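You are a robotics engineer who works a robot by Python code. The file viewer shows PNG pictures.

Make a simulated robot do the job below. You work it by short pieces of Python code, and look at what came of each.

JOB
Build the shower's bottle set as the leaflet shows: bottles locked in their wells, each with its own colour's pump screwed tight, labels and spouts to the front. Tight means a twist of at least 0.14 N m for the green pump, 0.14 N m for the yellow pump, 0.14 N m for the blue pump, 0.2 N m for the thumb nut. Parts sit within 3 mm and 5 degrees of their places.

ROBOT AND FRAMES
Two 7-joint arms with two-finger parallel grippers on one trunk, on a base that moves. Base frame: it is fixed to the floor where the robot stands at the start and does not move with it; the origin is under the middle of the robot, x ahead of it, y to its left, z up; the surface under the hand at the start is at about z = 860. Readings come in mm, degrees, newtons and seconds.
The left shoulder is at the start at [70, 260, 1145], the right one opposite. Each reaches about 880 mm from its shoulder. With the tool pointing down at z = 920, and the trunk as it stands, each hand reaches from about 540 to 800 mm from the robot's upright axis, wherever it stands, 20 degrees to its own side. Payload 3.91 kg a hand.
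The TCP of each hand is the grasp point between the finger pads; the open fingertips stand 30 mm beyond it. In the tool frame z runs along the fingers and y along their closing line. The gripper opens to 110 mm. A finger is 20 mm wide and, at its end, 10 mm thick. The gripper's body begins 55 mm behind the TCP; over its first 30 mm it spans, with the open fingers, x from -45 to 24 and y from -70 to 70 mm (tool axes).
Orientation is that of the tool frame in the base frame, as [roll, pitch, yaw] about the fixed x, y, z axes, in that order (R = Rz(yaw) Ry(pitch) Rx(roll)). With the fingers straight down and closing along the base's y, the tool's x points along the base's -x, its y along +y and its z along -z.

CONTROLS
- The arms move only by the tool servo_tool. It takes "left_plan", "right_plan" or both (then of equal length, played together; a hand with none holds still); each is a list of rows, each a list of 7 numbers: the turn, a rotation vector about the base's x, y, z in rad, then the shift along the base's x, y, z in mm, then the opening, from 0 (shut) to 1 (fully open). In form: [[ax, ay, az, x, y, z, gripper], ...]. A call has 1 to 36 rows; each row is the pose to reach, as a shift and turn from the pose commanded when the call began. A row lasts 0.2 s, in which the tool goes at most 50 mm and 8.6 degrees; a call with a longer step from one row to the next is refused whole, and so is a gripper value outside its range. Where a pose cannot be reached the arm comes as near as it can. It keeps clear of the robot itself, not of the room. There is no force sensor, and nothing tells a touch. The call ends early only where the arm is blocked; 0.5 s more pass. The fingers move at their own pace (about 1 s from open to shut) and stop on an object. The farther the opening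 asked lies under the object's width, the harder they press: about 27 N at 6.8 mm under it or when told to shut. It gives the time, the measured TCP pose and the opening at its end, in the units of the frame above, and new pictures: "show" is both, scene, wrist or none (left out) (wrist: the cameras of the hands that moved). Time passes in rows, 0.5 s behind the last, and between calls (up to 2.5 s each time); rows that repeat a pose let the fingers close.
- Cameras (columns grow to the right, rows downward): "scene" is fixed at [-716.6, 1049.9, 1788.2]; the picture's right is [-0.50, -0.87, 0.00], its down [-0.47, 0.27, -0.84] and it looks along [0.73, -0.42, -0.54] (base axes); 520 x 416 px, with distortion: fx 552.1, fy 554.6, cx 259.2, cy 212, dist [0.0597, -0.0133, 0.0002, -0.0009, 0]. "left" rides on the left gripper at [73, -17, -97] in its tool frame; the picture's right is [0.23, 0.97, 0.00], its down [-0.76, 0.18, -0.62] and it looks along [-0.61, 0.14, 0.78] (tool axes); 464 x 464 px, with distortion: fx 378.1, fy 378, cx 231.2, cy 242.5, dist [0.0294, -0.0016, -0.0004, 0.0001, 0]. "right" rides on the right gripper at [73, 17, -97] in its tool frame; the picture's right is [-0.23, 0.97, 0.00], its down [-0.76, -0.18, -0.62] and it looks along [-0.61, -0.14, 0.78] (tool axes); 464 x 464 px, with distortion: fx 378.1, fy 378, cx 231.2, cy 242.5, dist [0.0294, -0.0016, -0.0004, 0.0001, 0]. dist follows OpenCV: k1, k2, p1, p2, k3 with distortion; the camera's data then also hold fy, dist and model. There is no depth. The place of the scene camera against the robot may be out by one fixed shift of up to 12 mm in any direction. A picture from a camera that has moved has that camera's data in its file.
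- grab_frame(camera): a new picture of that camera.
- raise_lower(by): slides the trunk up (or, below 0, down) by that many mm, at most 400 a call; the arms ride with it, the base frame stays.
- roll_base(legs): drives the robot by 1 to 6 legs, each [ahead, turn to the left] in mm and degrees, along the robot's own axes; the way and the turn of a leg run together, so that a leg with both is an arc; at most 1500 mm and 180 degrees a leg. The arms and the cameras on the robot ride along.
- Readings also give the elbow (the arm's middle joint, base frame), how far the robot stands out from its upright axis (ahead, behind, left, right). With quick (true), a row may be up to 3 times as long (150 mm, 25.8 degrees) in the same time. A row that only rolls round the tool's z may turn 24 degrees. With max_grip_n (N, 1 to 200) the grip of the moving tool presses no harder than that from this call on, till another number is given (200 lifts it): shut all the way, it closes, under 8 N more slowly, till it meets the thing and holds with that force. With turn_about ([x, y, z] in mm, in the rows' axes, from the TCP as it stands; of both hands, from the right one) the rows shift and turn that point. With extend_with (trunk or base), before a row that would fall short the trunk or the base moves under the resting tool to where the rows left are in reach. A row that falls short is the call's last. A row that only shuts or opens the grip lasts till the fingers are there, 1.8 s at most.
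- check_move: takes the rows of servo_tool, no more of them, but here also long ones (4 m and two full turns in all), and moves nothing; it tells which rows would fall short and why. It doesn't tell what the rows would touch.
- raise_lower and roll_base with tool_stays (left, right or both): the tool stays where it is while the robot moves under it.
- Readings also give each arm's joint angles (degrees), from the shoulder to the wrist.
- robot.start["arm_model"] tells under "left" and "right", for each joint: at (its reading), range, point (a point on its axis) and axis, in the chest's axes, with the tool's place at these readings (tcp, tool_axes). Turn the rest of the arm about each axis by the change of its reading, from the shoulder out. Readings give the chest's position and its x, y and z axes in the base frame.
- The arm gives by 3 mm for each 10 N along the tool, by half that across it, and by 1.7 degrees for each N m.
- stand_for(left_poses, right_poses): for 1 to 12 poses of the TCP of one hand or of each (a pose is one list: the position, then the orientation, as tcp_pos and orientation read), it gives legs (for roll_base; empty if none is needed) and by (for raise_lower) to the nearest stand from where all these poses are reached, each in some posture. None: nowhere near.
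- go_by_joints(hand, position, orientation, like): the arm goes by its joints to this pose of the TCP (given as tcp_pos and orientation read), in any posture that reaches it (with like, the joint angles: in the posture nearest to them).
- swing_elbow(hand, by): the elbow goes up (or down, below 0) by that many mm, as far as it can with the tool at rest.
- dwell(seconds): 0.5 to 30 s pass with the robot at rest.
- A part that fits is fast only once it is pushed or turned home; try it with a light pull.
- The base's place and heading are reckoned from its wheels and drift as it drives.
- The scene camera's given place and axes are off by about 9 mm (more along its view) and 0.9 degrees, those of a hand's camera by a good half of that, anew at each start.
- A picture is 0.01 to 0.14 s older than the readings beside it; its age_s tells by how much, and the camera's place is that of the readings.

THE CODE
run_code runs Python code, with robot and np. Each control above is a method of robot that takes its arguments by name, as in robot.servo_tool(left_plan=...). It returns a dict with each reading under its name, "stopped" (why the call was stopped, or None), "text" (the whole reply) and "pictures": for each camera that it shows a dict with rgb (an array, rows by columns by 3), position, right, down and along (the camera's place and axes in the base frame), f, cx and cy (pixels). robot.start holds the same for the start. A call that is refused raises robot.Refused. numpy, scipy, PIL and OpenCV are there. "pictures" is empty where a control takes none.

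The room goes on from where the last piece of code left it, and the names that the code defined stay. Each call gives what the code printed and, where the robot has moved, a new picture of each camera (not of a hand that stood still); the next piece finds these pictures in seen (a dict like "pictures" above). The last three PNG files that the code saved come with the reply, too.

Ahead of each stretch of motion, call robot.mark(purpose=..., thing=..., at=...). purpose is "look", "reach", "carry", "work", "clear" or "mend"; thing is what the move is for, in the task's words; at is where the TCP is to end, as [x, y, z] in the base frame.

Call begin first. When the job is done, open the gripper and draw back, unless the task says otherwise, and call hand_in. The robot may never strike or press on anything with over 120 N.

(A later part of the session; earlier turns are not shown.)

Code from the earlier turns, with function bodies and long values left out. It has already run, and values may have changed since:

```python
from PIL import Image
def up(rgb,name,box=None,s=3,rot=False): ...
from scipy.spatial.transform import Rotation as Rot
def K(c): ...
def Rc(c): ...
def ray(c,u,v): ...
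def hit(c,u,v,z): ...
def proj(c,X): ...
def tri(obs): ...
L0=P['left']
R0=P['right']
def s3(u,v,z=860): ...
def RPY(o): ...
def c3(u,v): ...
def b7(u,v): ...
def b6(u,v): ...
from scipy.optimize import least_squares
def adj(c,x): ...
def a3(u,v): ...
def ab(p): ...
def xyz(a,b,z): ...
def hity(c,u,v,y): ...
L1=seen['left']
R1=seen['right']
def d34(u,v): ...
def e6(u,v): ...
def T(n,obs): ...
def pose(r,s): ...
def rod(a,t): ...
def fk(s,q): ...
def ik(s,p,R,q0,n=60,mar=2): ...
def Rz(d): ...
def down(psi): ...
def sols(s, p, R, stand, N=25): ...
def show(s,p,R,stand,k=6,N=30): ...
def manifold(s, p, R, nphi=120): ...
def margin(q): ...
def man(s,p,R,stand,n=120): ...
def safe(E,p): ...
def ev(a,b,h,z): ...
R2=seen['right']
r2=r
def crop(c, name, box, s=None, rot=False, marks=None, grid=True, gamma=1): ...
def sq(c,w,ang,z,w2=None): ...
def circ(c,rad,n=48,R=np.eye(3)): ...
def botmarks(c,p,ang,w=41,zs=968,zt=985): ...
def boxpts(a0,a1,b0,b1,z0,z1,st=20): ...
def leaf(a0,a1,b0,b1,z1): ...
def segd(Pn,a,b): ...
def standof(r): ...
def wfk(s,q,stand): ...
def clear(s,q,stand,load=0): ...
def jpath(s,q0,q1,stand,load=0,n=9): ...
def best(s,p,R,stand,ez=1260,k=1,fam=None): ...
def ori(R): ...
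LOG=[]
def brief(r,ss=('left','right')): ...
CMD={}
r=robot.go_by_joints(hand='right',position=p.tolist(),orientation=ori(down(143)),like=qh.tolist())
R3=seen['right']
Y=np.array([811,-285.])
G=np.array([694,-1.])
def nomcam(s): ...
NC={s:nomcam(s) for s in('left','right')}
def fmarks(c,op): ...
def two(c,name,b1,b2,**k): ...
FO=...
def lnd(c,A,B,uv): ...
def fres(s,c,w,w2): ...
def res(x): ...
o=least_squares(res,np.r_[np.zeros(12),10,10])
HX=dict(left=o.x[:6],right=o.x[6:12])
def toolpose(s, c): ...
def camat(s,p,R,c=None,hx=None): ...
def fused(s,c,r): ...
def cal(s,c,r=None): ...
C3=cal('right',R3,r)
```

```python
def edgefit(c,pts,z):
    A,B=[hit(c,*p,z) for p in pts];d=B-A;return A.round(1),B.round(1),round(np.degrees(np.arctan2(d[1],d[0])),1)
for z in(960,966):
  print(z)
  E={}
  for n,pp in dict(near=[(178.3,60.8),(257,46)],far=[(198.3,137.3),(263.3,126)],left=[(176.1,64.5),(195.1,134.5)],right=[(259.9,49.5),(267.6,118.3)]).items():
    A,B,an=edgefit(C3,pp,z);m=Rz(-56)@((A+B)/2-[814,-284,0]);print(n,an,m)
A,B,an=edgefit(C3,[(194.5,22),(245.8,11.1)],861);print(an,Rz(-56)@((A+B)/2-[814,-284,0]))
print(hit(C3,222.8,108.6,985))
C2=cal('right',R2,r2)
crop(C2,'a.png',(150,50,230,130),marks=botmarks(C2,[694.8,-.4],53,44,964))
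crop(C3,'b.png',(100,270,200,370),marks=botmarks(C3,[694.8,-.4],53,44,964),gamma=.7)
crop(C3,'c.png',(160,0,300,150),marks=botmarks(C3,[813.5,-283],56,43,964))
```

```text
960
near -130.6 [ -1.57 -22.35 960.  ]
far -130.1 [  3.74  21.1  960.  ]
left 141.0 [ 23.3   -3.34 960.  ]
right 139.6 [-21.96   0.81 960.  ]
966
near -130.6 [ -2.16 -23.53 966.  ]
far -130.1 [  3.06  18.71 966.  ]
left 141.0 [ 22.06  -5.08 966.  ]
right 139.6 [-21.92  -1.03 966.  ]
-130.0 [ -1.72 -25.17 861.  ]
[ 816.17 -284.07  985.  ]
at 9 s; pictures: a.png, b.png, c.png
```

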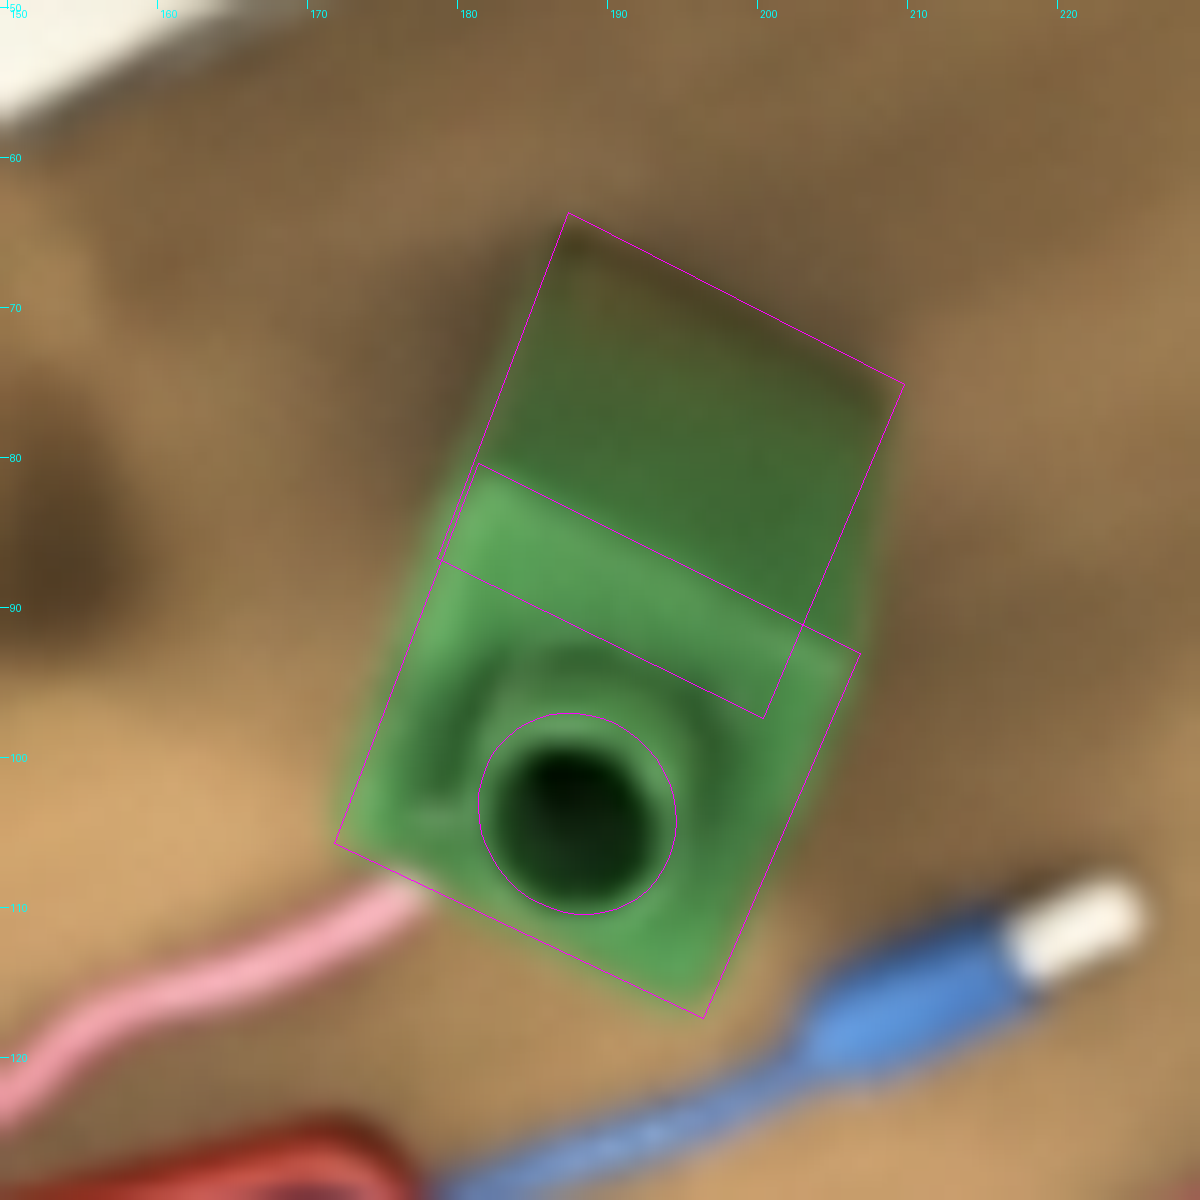

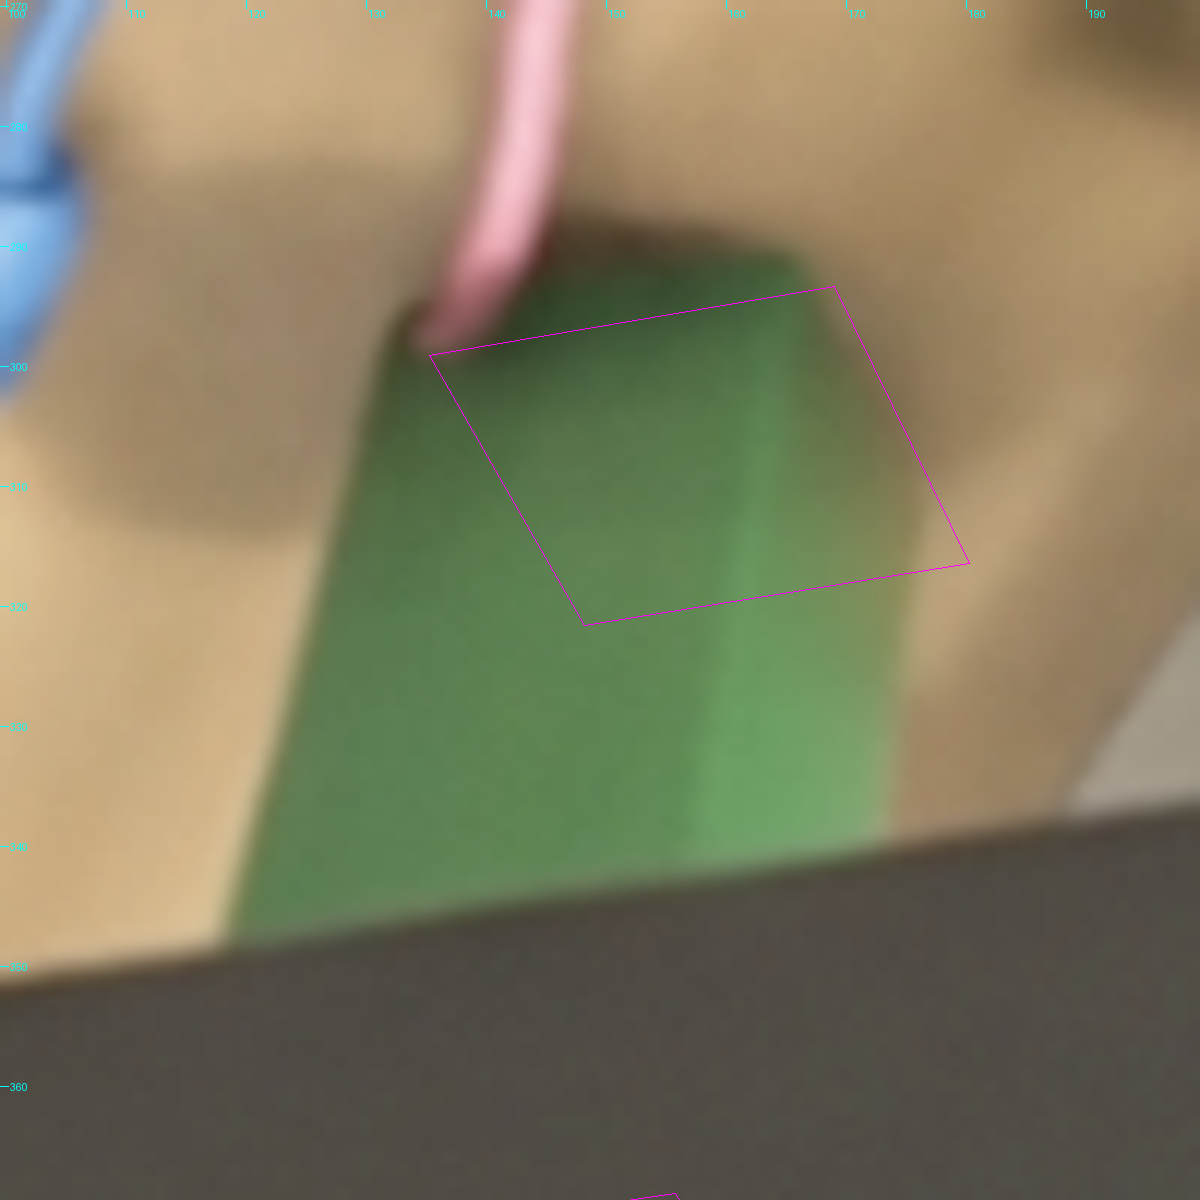

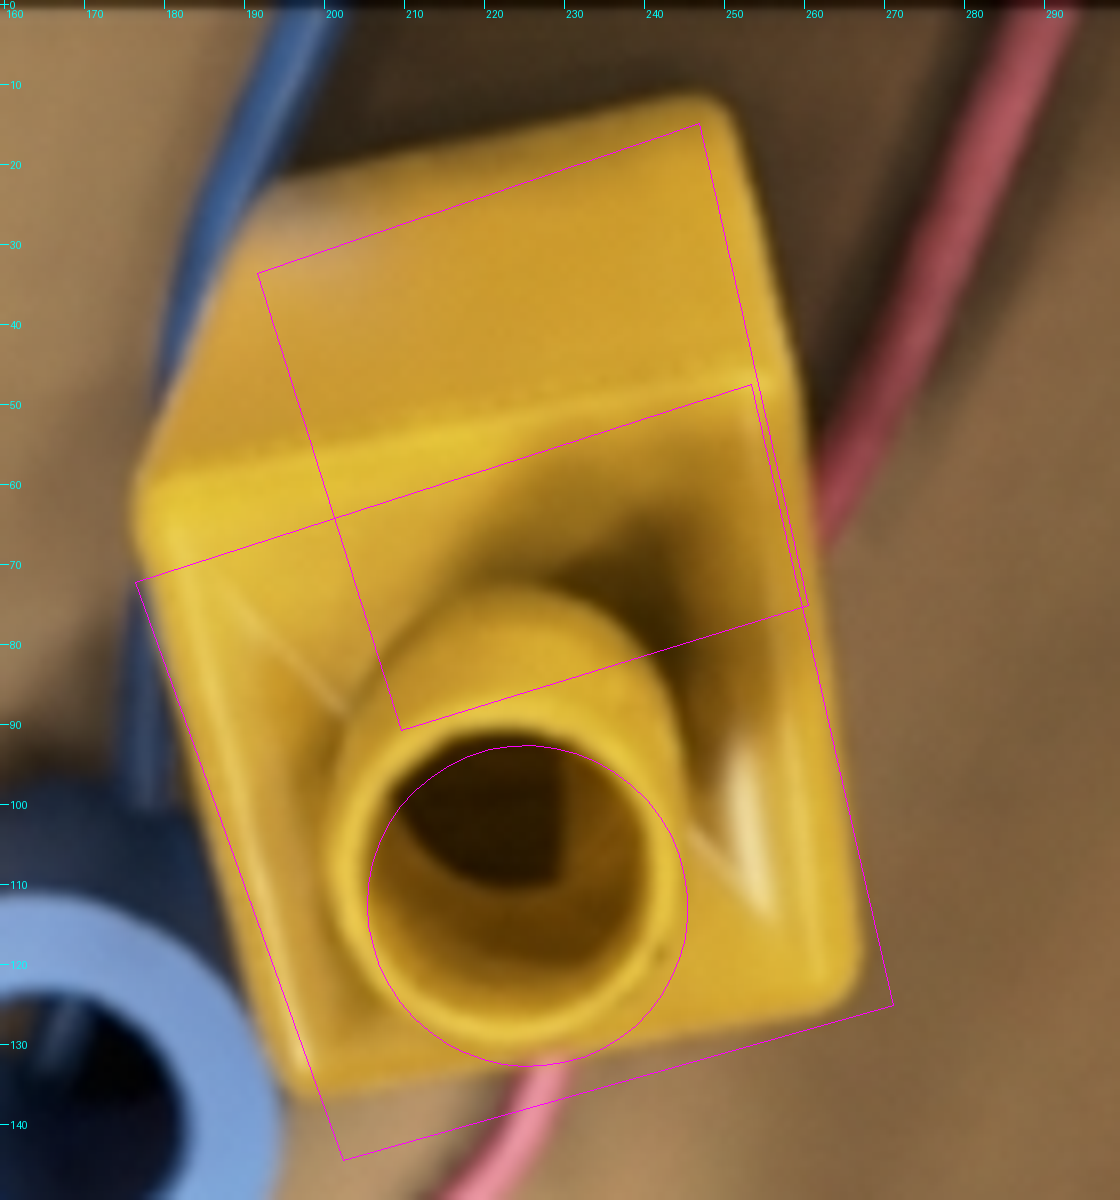

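```python
st=standof(r);G=np.array([694.8,-.4])
for z in (1110,1150):
    q=best('left',np.r_[G,z],down(143),st,fam=lambda q:q[:,2]<-115);print(q)
    jpath('left',r['left_joint angles'],q,st)
ql=q
```

```text
[  96.55   -9.92 -115.83   64.97  -67.83   17.    -52.35]
   [ 537.  358. 1451.] tilt 0 elb [ 299.  454. 1710.] (288, 'f2', 'l1')
   [ 556.  412. 1388.] tilt 19 elb [ 288.  541. 1609.] (219, 'f1', 'l3')
   [ 588.  411. 1294.] tilt 35 elb [ 315.  581. 1491.] (125, 'f1', 'l3')
   [ 627.  342. 1202.] tilt 47 elb [ 379.  569. 1386.] (77, 'cam', 'l3')
   [ 657.  223. 1136.] tilt 53 elb [ 465.  508. 1318.] (63, 'cam', 'faucet')
   [ 665.   89. 1102.] tilt 52 elb [ 549.  411. 1298.] (113, 'cam', 'faucet')
   [ 655.  -25. 1088.] tilt 42 elb [ 607.  292. 1325.] (130, 'f2', 'sbox')
   [ 652. -105. 1086.] tilt 24 elb [ 623.  168. 1383.] (74, 'f1', 'box')
   [ 676. -159. 1110.] tilt 0 elb [ 590.   52. 1449.] (55, 'f1', 'box')
[ 101.32   -9.4  -115.07   67.38  -68.99   20.47  -51.  ]
   [ 537.  358. 1451.] tilt 0 elb [ 299.  454. 1710.] (288, 'f2', 'l1')
   [ 554.  411. 1391.] tilt 20 elb [ 286.  541. 1609.] (222, 'f1', 'l3')
   [ 586.  406. 1302.] tilt 36 elb [ 313.  581. 1492.] (132, 'f1', 'l3')
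   [ 627.  337. 1217.] tilt 48 elb [ 379.  569. 1389.] (89, 'cam', 'l3')
   [ 660.  218. 1160.] tilt 54 elb [ 468.  509. 1325.] (84, 'cam', 'faucet')
   [ 669.   84. 1134.] tilt 53 elb [ 554.  412. 1313.] (121, 'f2', 'l1')
   [ 660.  -30. 1125.] tilt 43 elb [ 612.  293. 1347.] (150, 'f2', 'l2')
   [ 655. -109. 1127.] tilt 25 elb [ 625.  170. 1411.] (100, 'f1', 'box')
   [ 676. -159. 1150.] tilt 0 elb [ 588.   56. 1480.] (87, 'f1', 'box')
at 9 s; pictures: none, as the robot has not moved
```

```python
p=np.r_[G,1150.];robot.mark(purpose="reach",thing="green bottle",at=p.tolist())
r=robot.go_by_joints(hand='left',position=p.tolist(),orientation=ori(down(143)),like=ql.tolist())
CMD['left']=(p,down(143))
brief(r)
```

```text
Traceback (most recent call last):
  File "code22", line 3, in <module>
    r=robot.go_by_joints(hand='left',position=p.tolist(),orientation=ori(down(143)),like=ql.tolist())
Refused: it found no way there; nothing moved
at 9 s; pictures: scene
```

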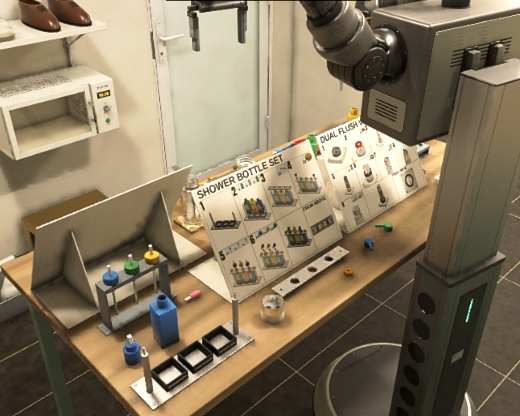

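```python
def dev(s,q0,q1,stand):
    Pn=np.array([wfk(s,np.array(q0)*(1-f)+np.array(q1)*f,stand)[0] for f in np.linspace(0,1,21)])
    return round(max(segd(x[None],Pn[0],Pn[-1]) for x in Pn)),round(min(Pn[0,2],Pn[-1,2])-Pn[:,2].min())
for z in (1150,1200,1250,1300):
    q,E,_=man('left',np.r_[G,z],down(143),st,36)
    k=(E[:,2]>1260)&(margin(q)>3)
    print(z)
    for a in q[k][::3]: print('  ',a.round(),dev('left',r['left_joint angles'],a,st))
print(robot.check_move(left_plan=[list(Rot.from_matrix(down(143)@down(2.1).T).as_rotvec())+list(np.r_[G,1150]-r['left_tcp_pos'])+[1]])['text'])
```

```text
1150
   [ 102.  -10. -117.   68.  -67.   22.  -50.] (200, 25)
   [  95.   -8. -103.   63.  -80.   11.  -58.] (220, 35)
   [  99.   -9. -110.   66.  -74.   17.  -54.] (208, 28)
   [ 103.  -10. -119.   69.  -65.   23.  -48.] (197, 24)
   [ 108.  -12. -129.   72.  -53.   29.  -41.] (183, 22)
   [ 114.  -17. -143.   76.  -34.   35.  -29.] (169, 25)
1200
   [ 107.   -9. -115.   69.  -70.   26.  -50.] (194, 30)
   [ 103.   -8. -106.   66.  -79.   19.  -55.] (207, 39)
   [ 107.   -9. -114.   69.  -71.   25.  -51.] (195, 31)
   [ 111.  -11. -123.   72.  -60.   31.  -44.] (183, 24)
   [ 117.  -14. -135.   76.  -44.   37.  -35.] (169, 23)
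1250
   [ 114.  -10. -116.   69.  -70.   32.  -50.] (187, 42)
   [ 109.   -9. -106.   65.  -80.   25.  -56.] (201, 52)
   [ 113.   -9. -114.   68.  -72.   31.  -51.] (189, 44)
   [ 117.  -11. -123.   72.  -60.   37.  -44.] (177, 33)
   [ 123.  -14. -136.   76.  -42.   43.  -33.] (162, 28)
1300
   [ 121.  -11. -119.   68.  -68.   41.  -50.] (179, 60)
   [ 116.  -10. -109.   63.  -81.   33.  -57.] (195, 71)
   [ 119.  -11. -117.   67.  -71.   39.  -52.] (183, 63)
   [ 124.  -12. -126.   71.  -57.   45.  -44.] (171, 51)
   [ 131.  -15. -142.   77.  -32.   51.  -28.] (154, 37)
left hand would fall short: row 1 (row 1: joint 7 at its end (1 is at the shoulder); short by 522.0 mm and 120.0 degrees; another posture of the arm reaches the last pose; with extend_with the robot looks for a place from which the rows are in reach)
at 9 s; pictures: scene
```

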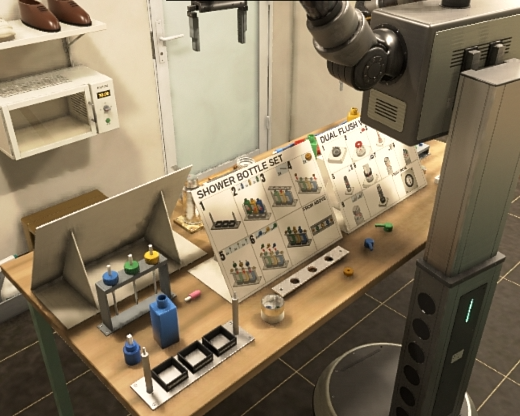

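```python
ql=np.array([108,-12,-129,72,-53,29,-41.])
jpath('left',r['left_joint angles'],ql,st)
p=np.r_[G,1150.];robot.mark(purpose="reach",thing="green bottle",at=p.tolist())
r=robot.go_by_joints(hand='left',position=p.tolist(),orientation=ori(down(143)),like=ql.tolist())
CMD['left']=(p,down(143))
brief(r)
```

```text
[ 537.  358. 1451.] tilt 0 elb [ 299.  454. 1710.] (288, 'f2', 'l1')
   [ 553.  406. 1386.] tilt 21 elb [ 284.  543. 1606.] (215, 'f1', 'l3')
   [ 585.  391. 1297.] tilt 40 elb [ 314.  582. 1486.] (125, 'f1', 'l3')
   [ 626.  309. 1217.] tilt 53 elb [ 385.  566. 1384.] (80, 'cam', 'l3')
   [ 654.  180. 1169.] tilt 60 elb [ 478.  501. 1327.] (83, 'cam', 'faucet')
   [ 654.   46. 1147.] tilt 58 elb [ 565.  400. 1325.] (110, 'f2', 'l1')
   [ 638.  -61. 1134.] tilt 46 elb [ 618.  280. 1371.] (127, 'f2', 'l2')
   [ 639. -124. 1128.] tilt 26 elb [ 623.  157. 1443.] (90, 'f1', 'box')
   [ 679. -159. 1151.] tilt 0 elb [ 575.   46. 1515.] (89, 'f1', 'box')
Traceback (most recent call last):
  File "code24", line 5, in <module>
    r=robot.go_by_joints(hand='left',position=p.tolist(),orientation=ori(down(143)),like=ql.tolist())
Refused: it found no way there; nothing moved
at 9 s; pictures: scene
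```

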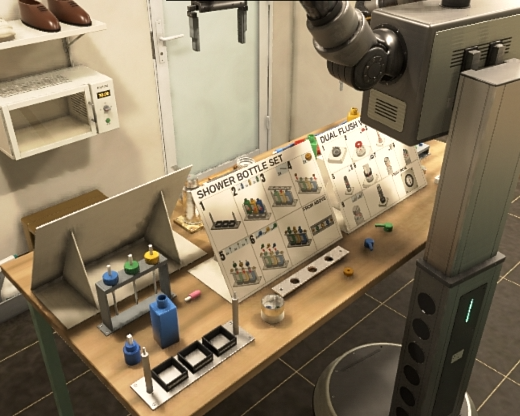

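```python
done=False
for dx,dy,z in [(0,0,1220),(-20,30,1230),(-40,60,1240),(-50,110,1260)]:
    p=np.r_[G+[dx,dy],z];q,E,_=man('left',p,down(143),st,120);k=(E[:,2]>1260)&(q[:,2]<0);q=q[k];ql=q[np.argmin(abs(q[:,2]+132))]
    print(p,ql.round(),dev('left',r['left_joint angles'],ql,st))
    robot.mark(purpose="reach",thing="green bottle",at=p.tolist())
    try:
        r=robot.go_by_joints(hand='left',position=p.tolist(),orientation=ori(down(143)),like=ql.tolist());done=True;break
    except robot.Refused as e: print(e)
if done: CMD['left']=(p,down(143));brief(r)
```

```text
[ 694.8   -0.4 1220. ] [ 119.  -13. -133.   76.  -46.   39.  -36.] (167, 25)
it found no way there; nothing moved
[ 674.8   29.6 1230. ] [ 122.   -8. -132.   86.  -45.   35.  -34.] (154, 17)
it found no way there; nothing moved
[ 654.8   59.6 1240. ] [ 124.   -2. -130.   94.  -47.   31.  -33.] (146, 13)
it found no way there; nothing moved
[ 644.8  109.6 1260. ] [ 128.    4. -132.  101.  -46.   31.  -35.] (137, 17)
it found no way there; nothing moved
at 9 s; pictures: scene
```

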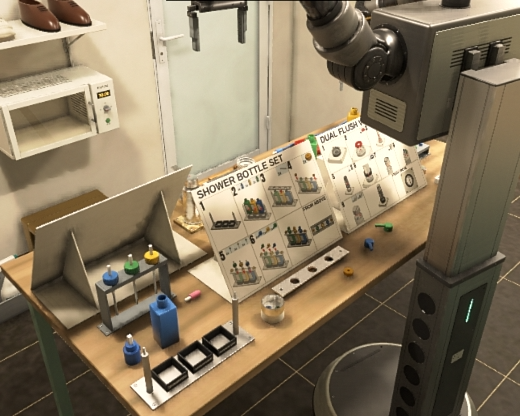

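```python
def psiof(R): return np.degrees(np.arctan2(-R[1,0],-R[0,0]))
pl=np.array([441.3,470.7,1450.5])
def chk(s,p0,wps):
    rows=[[0,0,np.radians(dp)]+list(np.array(p)-p0)+[1] for p,dp in wps]
    return robot.check_move(**{s+'_plan':rows})['text']
for dp in(-219,-39):
  for mid in([600,250,1350],[700,450,1400],[560,300,1250],[600,300,1500],[550,600,1350]):
    print(dp,mid,chk('left',pl,[(mid,dp/2),(np.r_[G,1150],dp)]))
```

```text
-219 [600, 250, 1350] left hand would fall short: row 1, 2 (row 1: joint 2, 5 at its end (1 is at the shoulder); short by 9.0 mm and 3.0 degrees; another posture of the arm reaches the last pose; with extend_with the robot looks for a place from which the rows are in reach)
-219 [700, 450, 1400] left hand would fall short: row 1, 2 (row 1: joint 2, 5 at its end (1 is at the shoulder); short by 34.0 mm and 13.0 degrees; another posture of the arm reaches the last pose; with extend_with the robot looks for a place from which the rows are in reach)
-219 [560, 300, 1250] left hand would fall short: row 2 (row 2: joint 1, 2 at its end (1 is at the shoulder); short by 277.0 mm and 88.0 degrees; another posture of the arm reaches the last pose; with extend_with the robot looks for a place from which the rows are in reach)
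-219 [600, 300, 1500] left hand would fall short: row 1, 2 (row 1: joint 2, 5 at its end (1 is at the shoulder); short by 67.0 mm and 30.0 degrees; another posture of the arm reaches the last pose; with extend_with the robot looks for a place from which the rows are in reach)
-219 [550, 600, 1350] left hand would fall short: row 2 (row 2: joint 1, 2 at its end (1 is at the shoulder); short by 289.0 mm and 48.0 degrees; another posture of the arm reaches the last pose; with extend_with the robot looks for a place from which the rows are in reach)
-39 [600, 250, 1350] left hand would fall short: row 1, 2 (row 1: joint 2, 5 at its end (1 is at the shoulder); short by 8.0 mm and 1.0 degrees; another posture of the arm reaches the last pose; with extend_with the robot looks for a place from which the rows are in reach)
-39 [700, 450, 1400] left hand would fall short: row 1, 2 (row 1: joint 2, 5 at its end (1 is at the shoulder); short by 30.0 mm and 2.0 degrees; another posture of the arm reaches the last pose; with extend_with the robot looks for a place from which the rows are in reach)
-39 [560, 300, 1250] left hand would fall short: row 2 (row 2: joint 1, 2 at its end (1 is at the shoulder); short by 280.0 mm and 16.0 degrees; another posture of the arm reaches the last pose; with extend_with the robot looks for a place from which the rows are in reach)
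-39 [600, 300, 1500] left hand would fall short: row 1, 2 (row 1: joint 2, 5 at its end (1 is at the shoulder); short by 66.0 mm and 5.0 degrees; another posture of the arm reaches the last pose; with extend_with the robot looks for a place from which the rows are in reach)
-39 [550, 600, 1350] left hand would fall short: row 2 (row 2: joint 1, 2 at its end (1 is at the shoulder); short by 288.0 mm and 9.0 degrees; another posture of the arm reaches the last pose; with extend_with the robot looks for a place from which the rows are in reach)
at 9 s; pictures: scene
```

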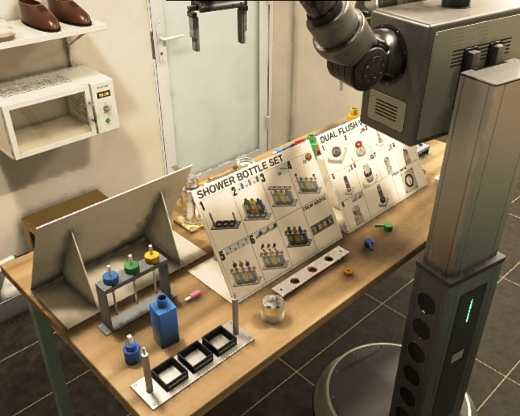

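```python
def dev2(s,q0,q1,stand):
    W=[wfk(s,np.array(q0)*(1-f)+np.array(q1)*f,stand) for f in np.linspace(0,1,21)]
    out=[]
    for off in(30,0,-190):
        Pn=np.array([w[0]+w[1][:,2]*off for w in W]);out.append((round(max(segd(x[None],Pn[0],Pn[-1]) for x in Pn)),round(min(Pn[0,2],Pn[-1,2])-Pn[:,2].min())))
    return out,round(max(np.degrees(np.arccos(-w[1][2,2])) for w in W)),min(clear(s,np.array(q0)*(1-f)+np.array(q1)*f,stand) for f in np.linspace(0,1,11))
for p in ([695,0,1220],[645,110,1260],[600,200,1250],[580,200,1320],[560,300,1300],[620,300,1250],[520,200,1280]):
    q,E,_=man('left',np.array(p,float),down(143),st,24)
    k=(E[:,2]>1260)&(margin(q)>5);q=q[k]
    print(p)
    for a in q[np.argsort(q[:,2])][::max(1,len(q)//4)]: print('  ',a.round(),dev2('left',r['left_joint angles'],a,st))
```

```text
[695, 0, 1220]
   [ 122.  -15. -140.   77.  -36.   41.  -30.] ([(138, 23), (162, 26), (328, 121)], 67, (90, 'cam', 'l3'))
   [ 117.  -13. -130.   75.  -50.   37.  -38.] ([(149, 21), (171, 24), (332, 117)], 64, (88, 'cam', 'l3'))
   [ 114.  -10. -122.   72.  -61.   33.  -45.] ([(159, 22), (182, 27), (334, 118)], 60, (91, 'cam', 'l3'))
   [ 109.   -9. -114.   69.  -72.   27.  -51.] ([(172, 25), (193, 35), (337, 117)], 57, (93, 'cam', 'l3'))
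[645, 110, 1260]
   [ 133.   -0. -142.  102.  -33.   33.  -30.] ([(111, 19), (130, 21), (274, 101)], 61, (114, 'f2', 'l2'))
   [ 129.    3. -134.  101.  -43.   31.  -33.] ([(116, 15), (136, 17), (272, 95)], 58, (114, 'f2', 'l1'))
   [ 122.    7. -121.   99.  -59.   27.  -39.] ([(128, 12), (145, 15), (274, 90)], 53, (114, 'f2', 'l1'))
   [ 116.   10. -110.   98.  -72.   23.  -43.] ([(138, 16), (155, 25), (273, 90)], 49, (113, 'f2', 'l1'))
[600, 200, 1250]
   [ 128.   18. -131.  116.  -51.   21.  -36.] ([(113, 12), (129, 14), (247, 69)], 50, (85, 'f2', 'l1'))
   [ 120.   22. -117.  115.  -65.   19.  -39.] ([(122, 11), (137, 14), (245, 65)], 45, (84, 'f2', 'l1'))
   [ 113.   25. -105.  114.  -77.   17.  -40.] ([(128, 15), (143, 20), (243, 64)], 41, (82, 'f2', 'l1'))
[580, 200, 1320]
   [ 141.   17. -135.  119.  -45.   31.  -34.] ([(103, 18), (119, 26), (237, 104)], 54, (121, 'f2', 'l1'))
   [ 132.   22. -119.  118.  -62.   29.  -36.] ([(110, 22), (125, 32), (233, 97)], 49, (119, 'f2', 'l1'))
   [ 124.   25. -105.  117.  -76.   27.  -38.] ([(117, 30), (131, 39), (229, 94)], 45, (116, 'f2', 'l1'))
[560, 300, 1300]
   [ 136.   36. -128.  124.  -63.   25.  -47.] ([(111, 30), (125, 37), (227, 87)], 44, (89, 'f2', 'l1'))
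[620, 300, 1250]
   [ 126.   32. -131.  112.  -61.   21.  -55.] ([(120, 29), (136, 34), (246, 78)], 44, (77, 'f2', 'l1'))
   [ 120.   35. -120.  111.  -71.   19.  -57.] ([(126, 29), (141, 34), (244, 72)], 40, (78, 'f2', 'l1'))
[520, 200, 1280]
at 9 s; pictures: none, as the robot has not moved
```

```python
done=False
for p,ql in [([600,200,1250],[120,22,-117,115,-65,19,-39]),([580,200,1320],[132,22,-119,118,-62,29,-36]),([620,300,1250],[120,35,-120,111,-71,19,-57]),([560,300,1300],[136,36,-128,124,-63,25,-47])]:
    robot.mark(purpose="reach",thing="green bottle",at=p)
    try:
        r=robot.go_by_joints(hand='left',position=p,orientation=ori(down(143)),like=ql);done=True;break
    except robot.Refused as e: print(p,e)
if done: CMD['left']=(np.array(p,float),down(143));brief(r)
```

```text
[600, 200, 1250] it found no way there; nothing moved
[580, 200, 1320] it found no way there; nothing moved
[620, 300, 1250] it found no way there; nothing moved
[560, 300, 1300] it found no way there; nothing moved
at 9 s; pictures: scene
```

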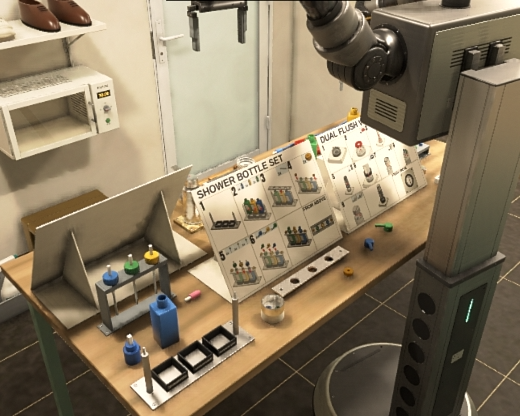

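```python
q0=np.array(r['left_joint angles']);q1=np.array([114,-10,-122,72,-61,33,-45.])
for f in(.6,.5,.4,.3):
    q=q0*(1-f)+q1*f;p,R,_=wfk('left',q,st);print(f,q.round(),ab(p).round(),clear('left',q,st),dev2('left',q0,q,st))
    robot.mark(purpose="reach",thing="green bottle",at=p.tolist())
    try:
        r=robot.go_by_joints(hand='left',position=p.tolist(),orientation=ori(R),like=q.tolist());done=True;break
    except robot.Refused as e: print(e)
if done: CMD['left']=(p,R);brief(r)
```

```text
0.6 [ 70.  49. -68.  91. -66.  40.  25.] [ 670.   82. 1200.] (128, 'f2', 'l1') ([(120, 0), (132, 0), (217, 1)], 61, (87, 'cam', 'l3'))
left [ 634.6  234.  1197.9] ab [ 671.3   82.9 1197.9] psi -120.6 tz [-0.164, -0.845, -0.509] open 109.9 q [69.6, 49.0, -66.3, 90.9, -68.0, 39.1, 24.4] elb [ 553.  427. 1333.]
right [ 810.5 -284.1 1090.3] ab [ 724.2 -461.7 1090.3] psi 143.1 tz [-0.004, 0.003, -1.0] open 109.9 q [97.1, 16.7, -135.9, 53.2, -56.2, 30.7, -7.8] elb [ 490. -452. 1441.]
t 13.0 stand [ 132.4    3.3    2.1 1417.2]
at 13 s; pictures: scene, left
```

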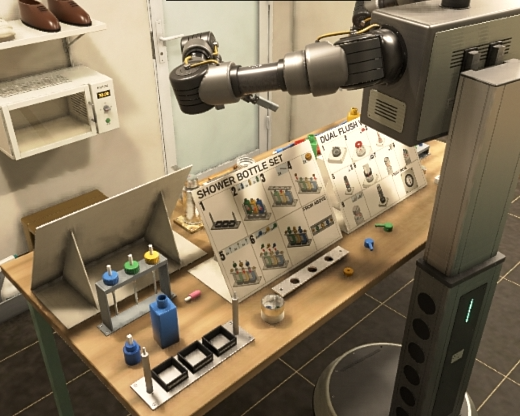

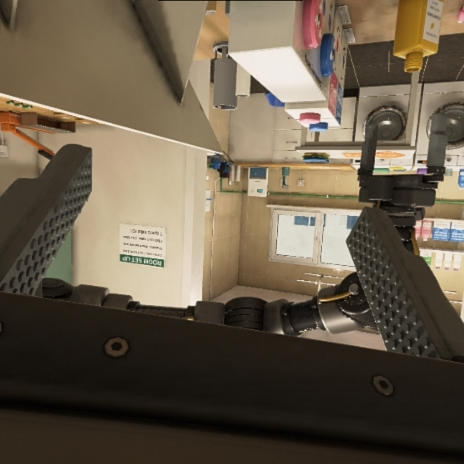

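```python
LOG.append(('left',seen['left'],r))
st=standof(r);p=np.r_[G,1110.];ql=np.array([100,-11,-123,68,-60,22,-47.])
jpath('left',r['left_joint angles'],ql,st,n=6)
robot.mark(purpose="reach",thing="green bottle",at=p.tolist())
r=robot.go_by_joints(hand='left',position=p.tolist(),orientation=ori(down(143)),like=ql.tolist())
CMD['left']=(p,down(143));brief(r)
```

```text
[ 671.   83. 1198.] tilt 59 elb [ 552.  427. 1335.] (128, 'f2', 'l1')
   [ 663.    6. 1169.] tilt 53 elb [ 594.  354. 1345.] (133, 'f2', 'l2')
   [ 650.  -57. 1142.] tilt 44 elb [ 619.  276. 1367.] (141, 'f2', 'l2')
   [ 644. -103. 1118.] tilt 32 elb [ 627.  197. 1398.] (99, 'f1', 'box')
   [ 651. -135. 1104.] tilt 17 elb [ 616.  120. 1432.] (62, 'f1', 'box')
   [ 675. -160. 1107.] tilt 0 elb [ 587.   49. 1464.] (52, 'f1', 'box')
left [ 695.    -0.9 1110.1] ab [ 676.4 -159.6 1110.1] psi 142.9 tz [-0.006, -0.002, -1.0] open 109.9 q [100.5, -10.9, -121.9, 67.2, -61.9, 22.5, -48.5] elb [ 583.   52. 1461.]
right [ 810.6 -284.6 1090.3] ab [ 724.2 -462.2 1090.3] psi 143.1 tz [-0.006, 0.004, -1.0] open 109.9 q [98.0, 16.8, -135.8, 53.8, -56.7, 31.0, -7.8] elb [ 491. -455. 1440.]
t 15.6 stand [ 131.8    2.1    2.1 1410.8]
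at 16 s; pictures: scene, left
```

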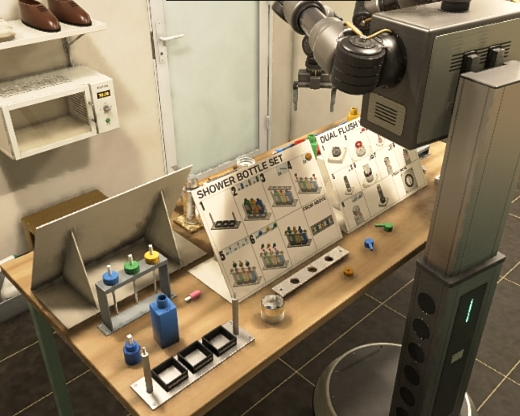

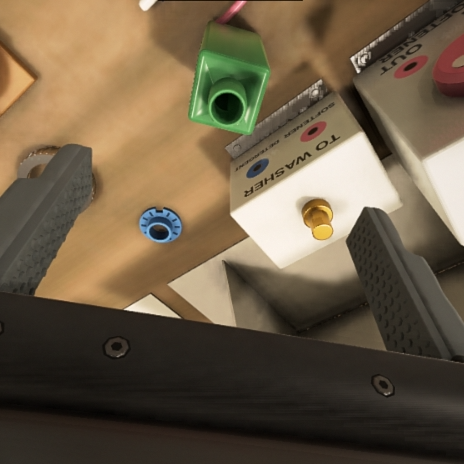

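```python
L4=seen['left'];LOG.append(('left',L4,r));C4=cal('left',L4,r)
crop(C4,'a.png',(160,10,300,150),marks=botmarks(C4,G,53,44,964))
C5=cal('left',*LOG[1][1:]);crop(C5,'b.png',(370,0,464,190),marks=botmarks(C5,[816.2,-284.1],50,44,964))
```

```text
at 16 s; pictures: a.png, b.png
```

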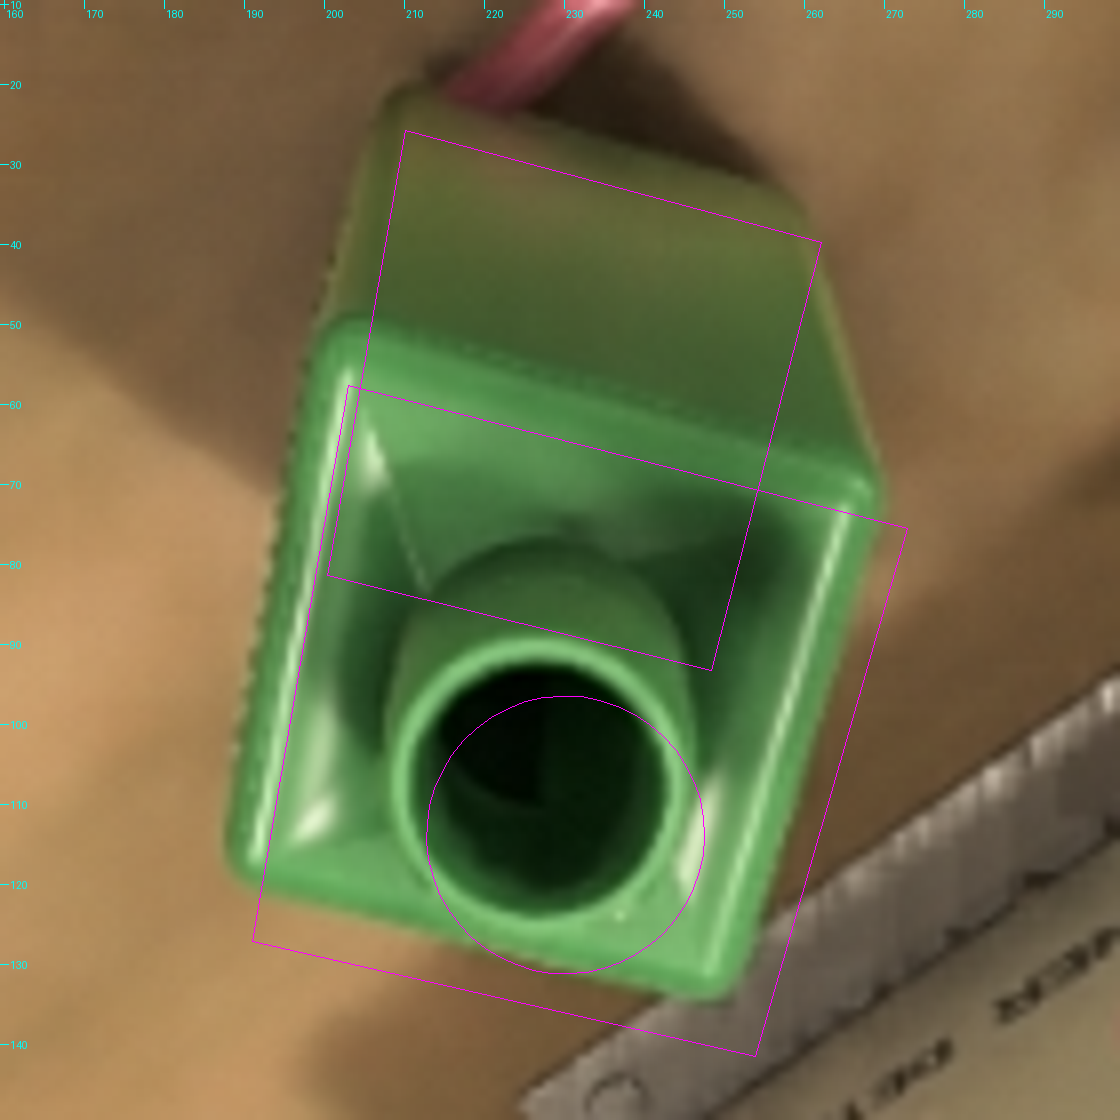

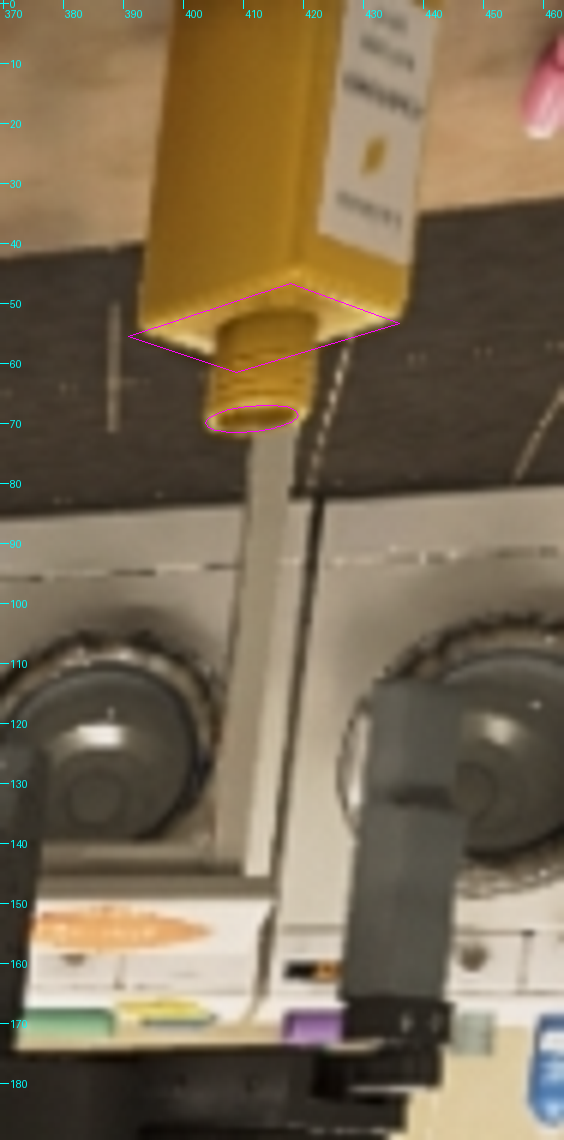

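```python
from scipy.spatial.transform import Slerp
OPEN=dict(left=1.,right=1.)
def seg(p0,R0_,g0,p1,R1_,g1=None,n=None,v=42,w=7.5,ease=True):
    g1=g0 if g1 is None else g1
    rv=Rot.from_matrix(R1_@R0_.T).as_rotvec();d=np.linalg.norm(np.array(p1)-p0);an=np.degrees(np.linalg.norm(rv))
    k=1.15 if ease else 1
    n=n or max(1,int(np.ceil(max(d/v,an/w)*k)));out=[]
    for i in range(1,n+1):
        f=i/n
        if ease and n>2: f=f-0.14*np.sin(2*np.pi*f)/(2*np.pi)*1.0
        out.append((p0+(np.array(p1)-p0)*f,Rot.from_rotvec(rv*f).as_matrix()@R0_,g0+(g1-g0)*i/n))
    return out
def path(s,*wps):
    # wps: dicts p,R,g,n,v ; absolute poses
    p,R=CMD[s];g=OPEN[s];out=[]
    for w in wps:
        w=dict(w);p1=np.array(w.pop('p',p),float);R1_=w.pop('R',R);g1=w.pop('g',g)
        if w.pop('now',False): g=g1
        out+=seg(p,R,g,p1,R1_,g1,**w);p,R,g=p1,R1_,g1
    return out
def rows(s,pl):
    p0,R0_=CMD[s];return [list(map(float,np.r_[Rot.from_matrix(R@R0_.T).as_rotvec(),p-p0,np.clip(g,0,1)])) for p,R,g in pl]
def pad(pls):
    n=max(len(v) for v in pls.values());return {s:v+[v[-1]]*(n-len(v)) for s,v in pls.items()}
def check(**pls):
    return robot.check_move(**{s+'_plan':rows(s,v) for s,v in pad(pls).items()})['text']
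def go(show='wrist',kw={},quiet=False,**pls):
    global r
    pls=pad(pls)
    r=robot.servo_tool(show=show,**kw,**{s+'_plan':rows(s,v) for s,v in pls.items()})
    for s,v in pls.items():
        CMD[s]=(v[-1][0],v[-1][1]);OPEN[s]=v[-1][2]
        if s in r['pictures']: LOG.append((s,r['pictures'][s],r,CMD[s]))
    if not quiet:
        brief(r,list(pls))
        for s in pls: print('  err',s,(np.array(r[s+'_tcp_pos'])-CMD[s][0]).round(1),np.degrees(Rot.from_matrix(pose(r,s)[1]@CMD[s][1].T).as_rotvec()).round(2))
    if r['stopped']: print('!!!!',r['text'])
    return r
g4=hit(C4,227,108,985);print(g4)
for pp in([(197.5,56),(187.3,112)],[(269.5,74),(252.5,128)],[(192,120),(246,134)]): print(edgefit(C4,pp,962))
G=(g4[:2]*.7+G*.3);Y=np.array([815.7,-284.1])
pl=path('left',dict(p=np.r_[G,1030],g=.65,n=3,ease=False),dict(p=np.r_[G,960],n=3))
pr=path('right',dict(p=np.r_[Y,1025],R=down(140),g=.65,n=3,ease=False),dict(p=np.r_[Y,960],n=3))
print(check(left=pl,right=pr))
```

```text
[699.07  -0.19 985.  ]
(array([727.4,   6.9, 962. ]), array([700. ,  28.4, 962. ]), np.float64(141.9))
(array([700.3, -29.5, 962. ]), array([672.5,  -7.2, 962. ]), np.float64(141.2))
(array([694.,  28., 962.]), array([670.4,  -1.5, 962. ]), np.float64(-128.6))
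every row is in reach
at 16 s; pictures: scene
```

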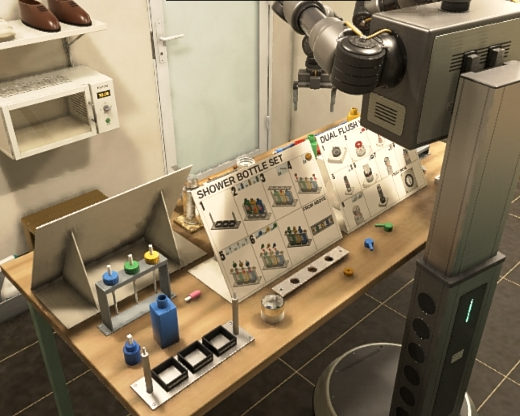

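```python
pl=path('left',dict(p=np.r_[G,1030],R=down(141.5),g=.65,n=3,ease=False),dict(p=np.r_[G,960],n=3))
robot.mark(purpose="reach",thing="green and yellow bottles",at=np.r_[Y,960].tolist())
go(left=pl,right=pr)
```

```text
left [697.2   0.4 956.5] ab [ 678.9 -158.8  956.5] psi 141.6 tz [-0.005, -0.001, -1.0] open 71.3 q [80.0, -16.0, -126.5, 45.3, -58.4, 15.7, -61.6] elb [ 565.   22. 1331.]
right [ 814.9 -283.7  960.4] ab [ 728.6 -462.3  960.4] psi 139.9 tz [-0.0, 0.002, -1.0] open 71.7 q [78.2, 8.4, -135.0, 25.9, -53.7, 33.6, -14.2] elb [ 500. -399. 1311.]
t 17.2 stand [ 132.2    2.1    2.1 1410.9]
  err left [-0.6  0.7 -3.5] [-0.03  0.28  0.1 ]
  err right [-0.8  0.4  0.4] [ 0.14  0.01 -0.1 ]
at 17 s; pictures: scene, right, left
```

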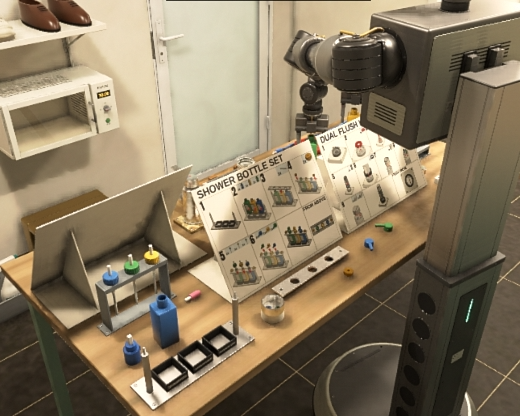

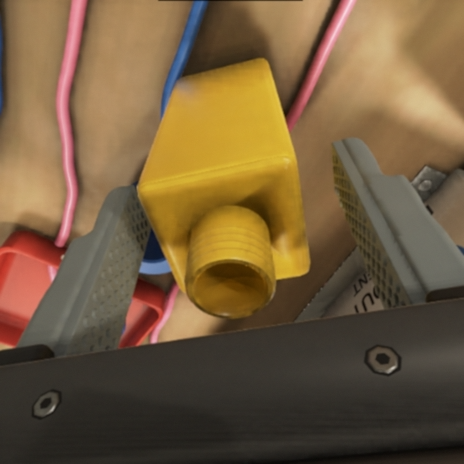

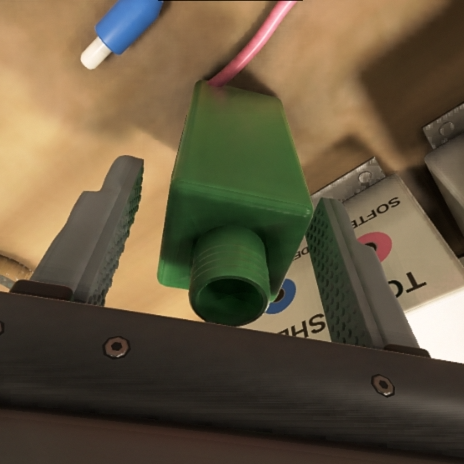

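```python
def tc(s,c=None):
    return camat(s,np.zeros(3),np.eye(3),c or seen[s])
def tbot(c,x,y,zt,ang=0,w=44,d=44,rn=11.5):
    return [proj(c,sq([x,y],d,ang,zt+23,w)),proj(c,sq([x,y],d,ang,zt+125,w)),proj(c,circ([x,y,zt],rn))]
for s,n in(('right','a.png'),('left','b.png')):
    c=tc(s);print(s,toolpose(s,seen[s])[0])
    crop(c,n,(110,40,370,340),marks=tbot(c,0,0,-25)+[(m,'cyan') for m in fmarks(c,r[s+'_opening'])],gamma=.7)
```

```text
right [ 812.36 -283.37  959.99]
left [698.28   1.24 958.15]
at 17 s; pictures: a.png, b.png
```

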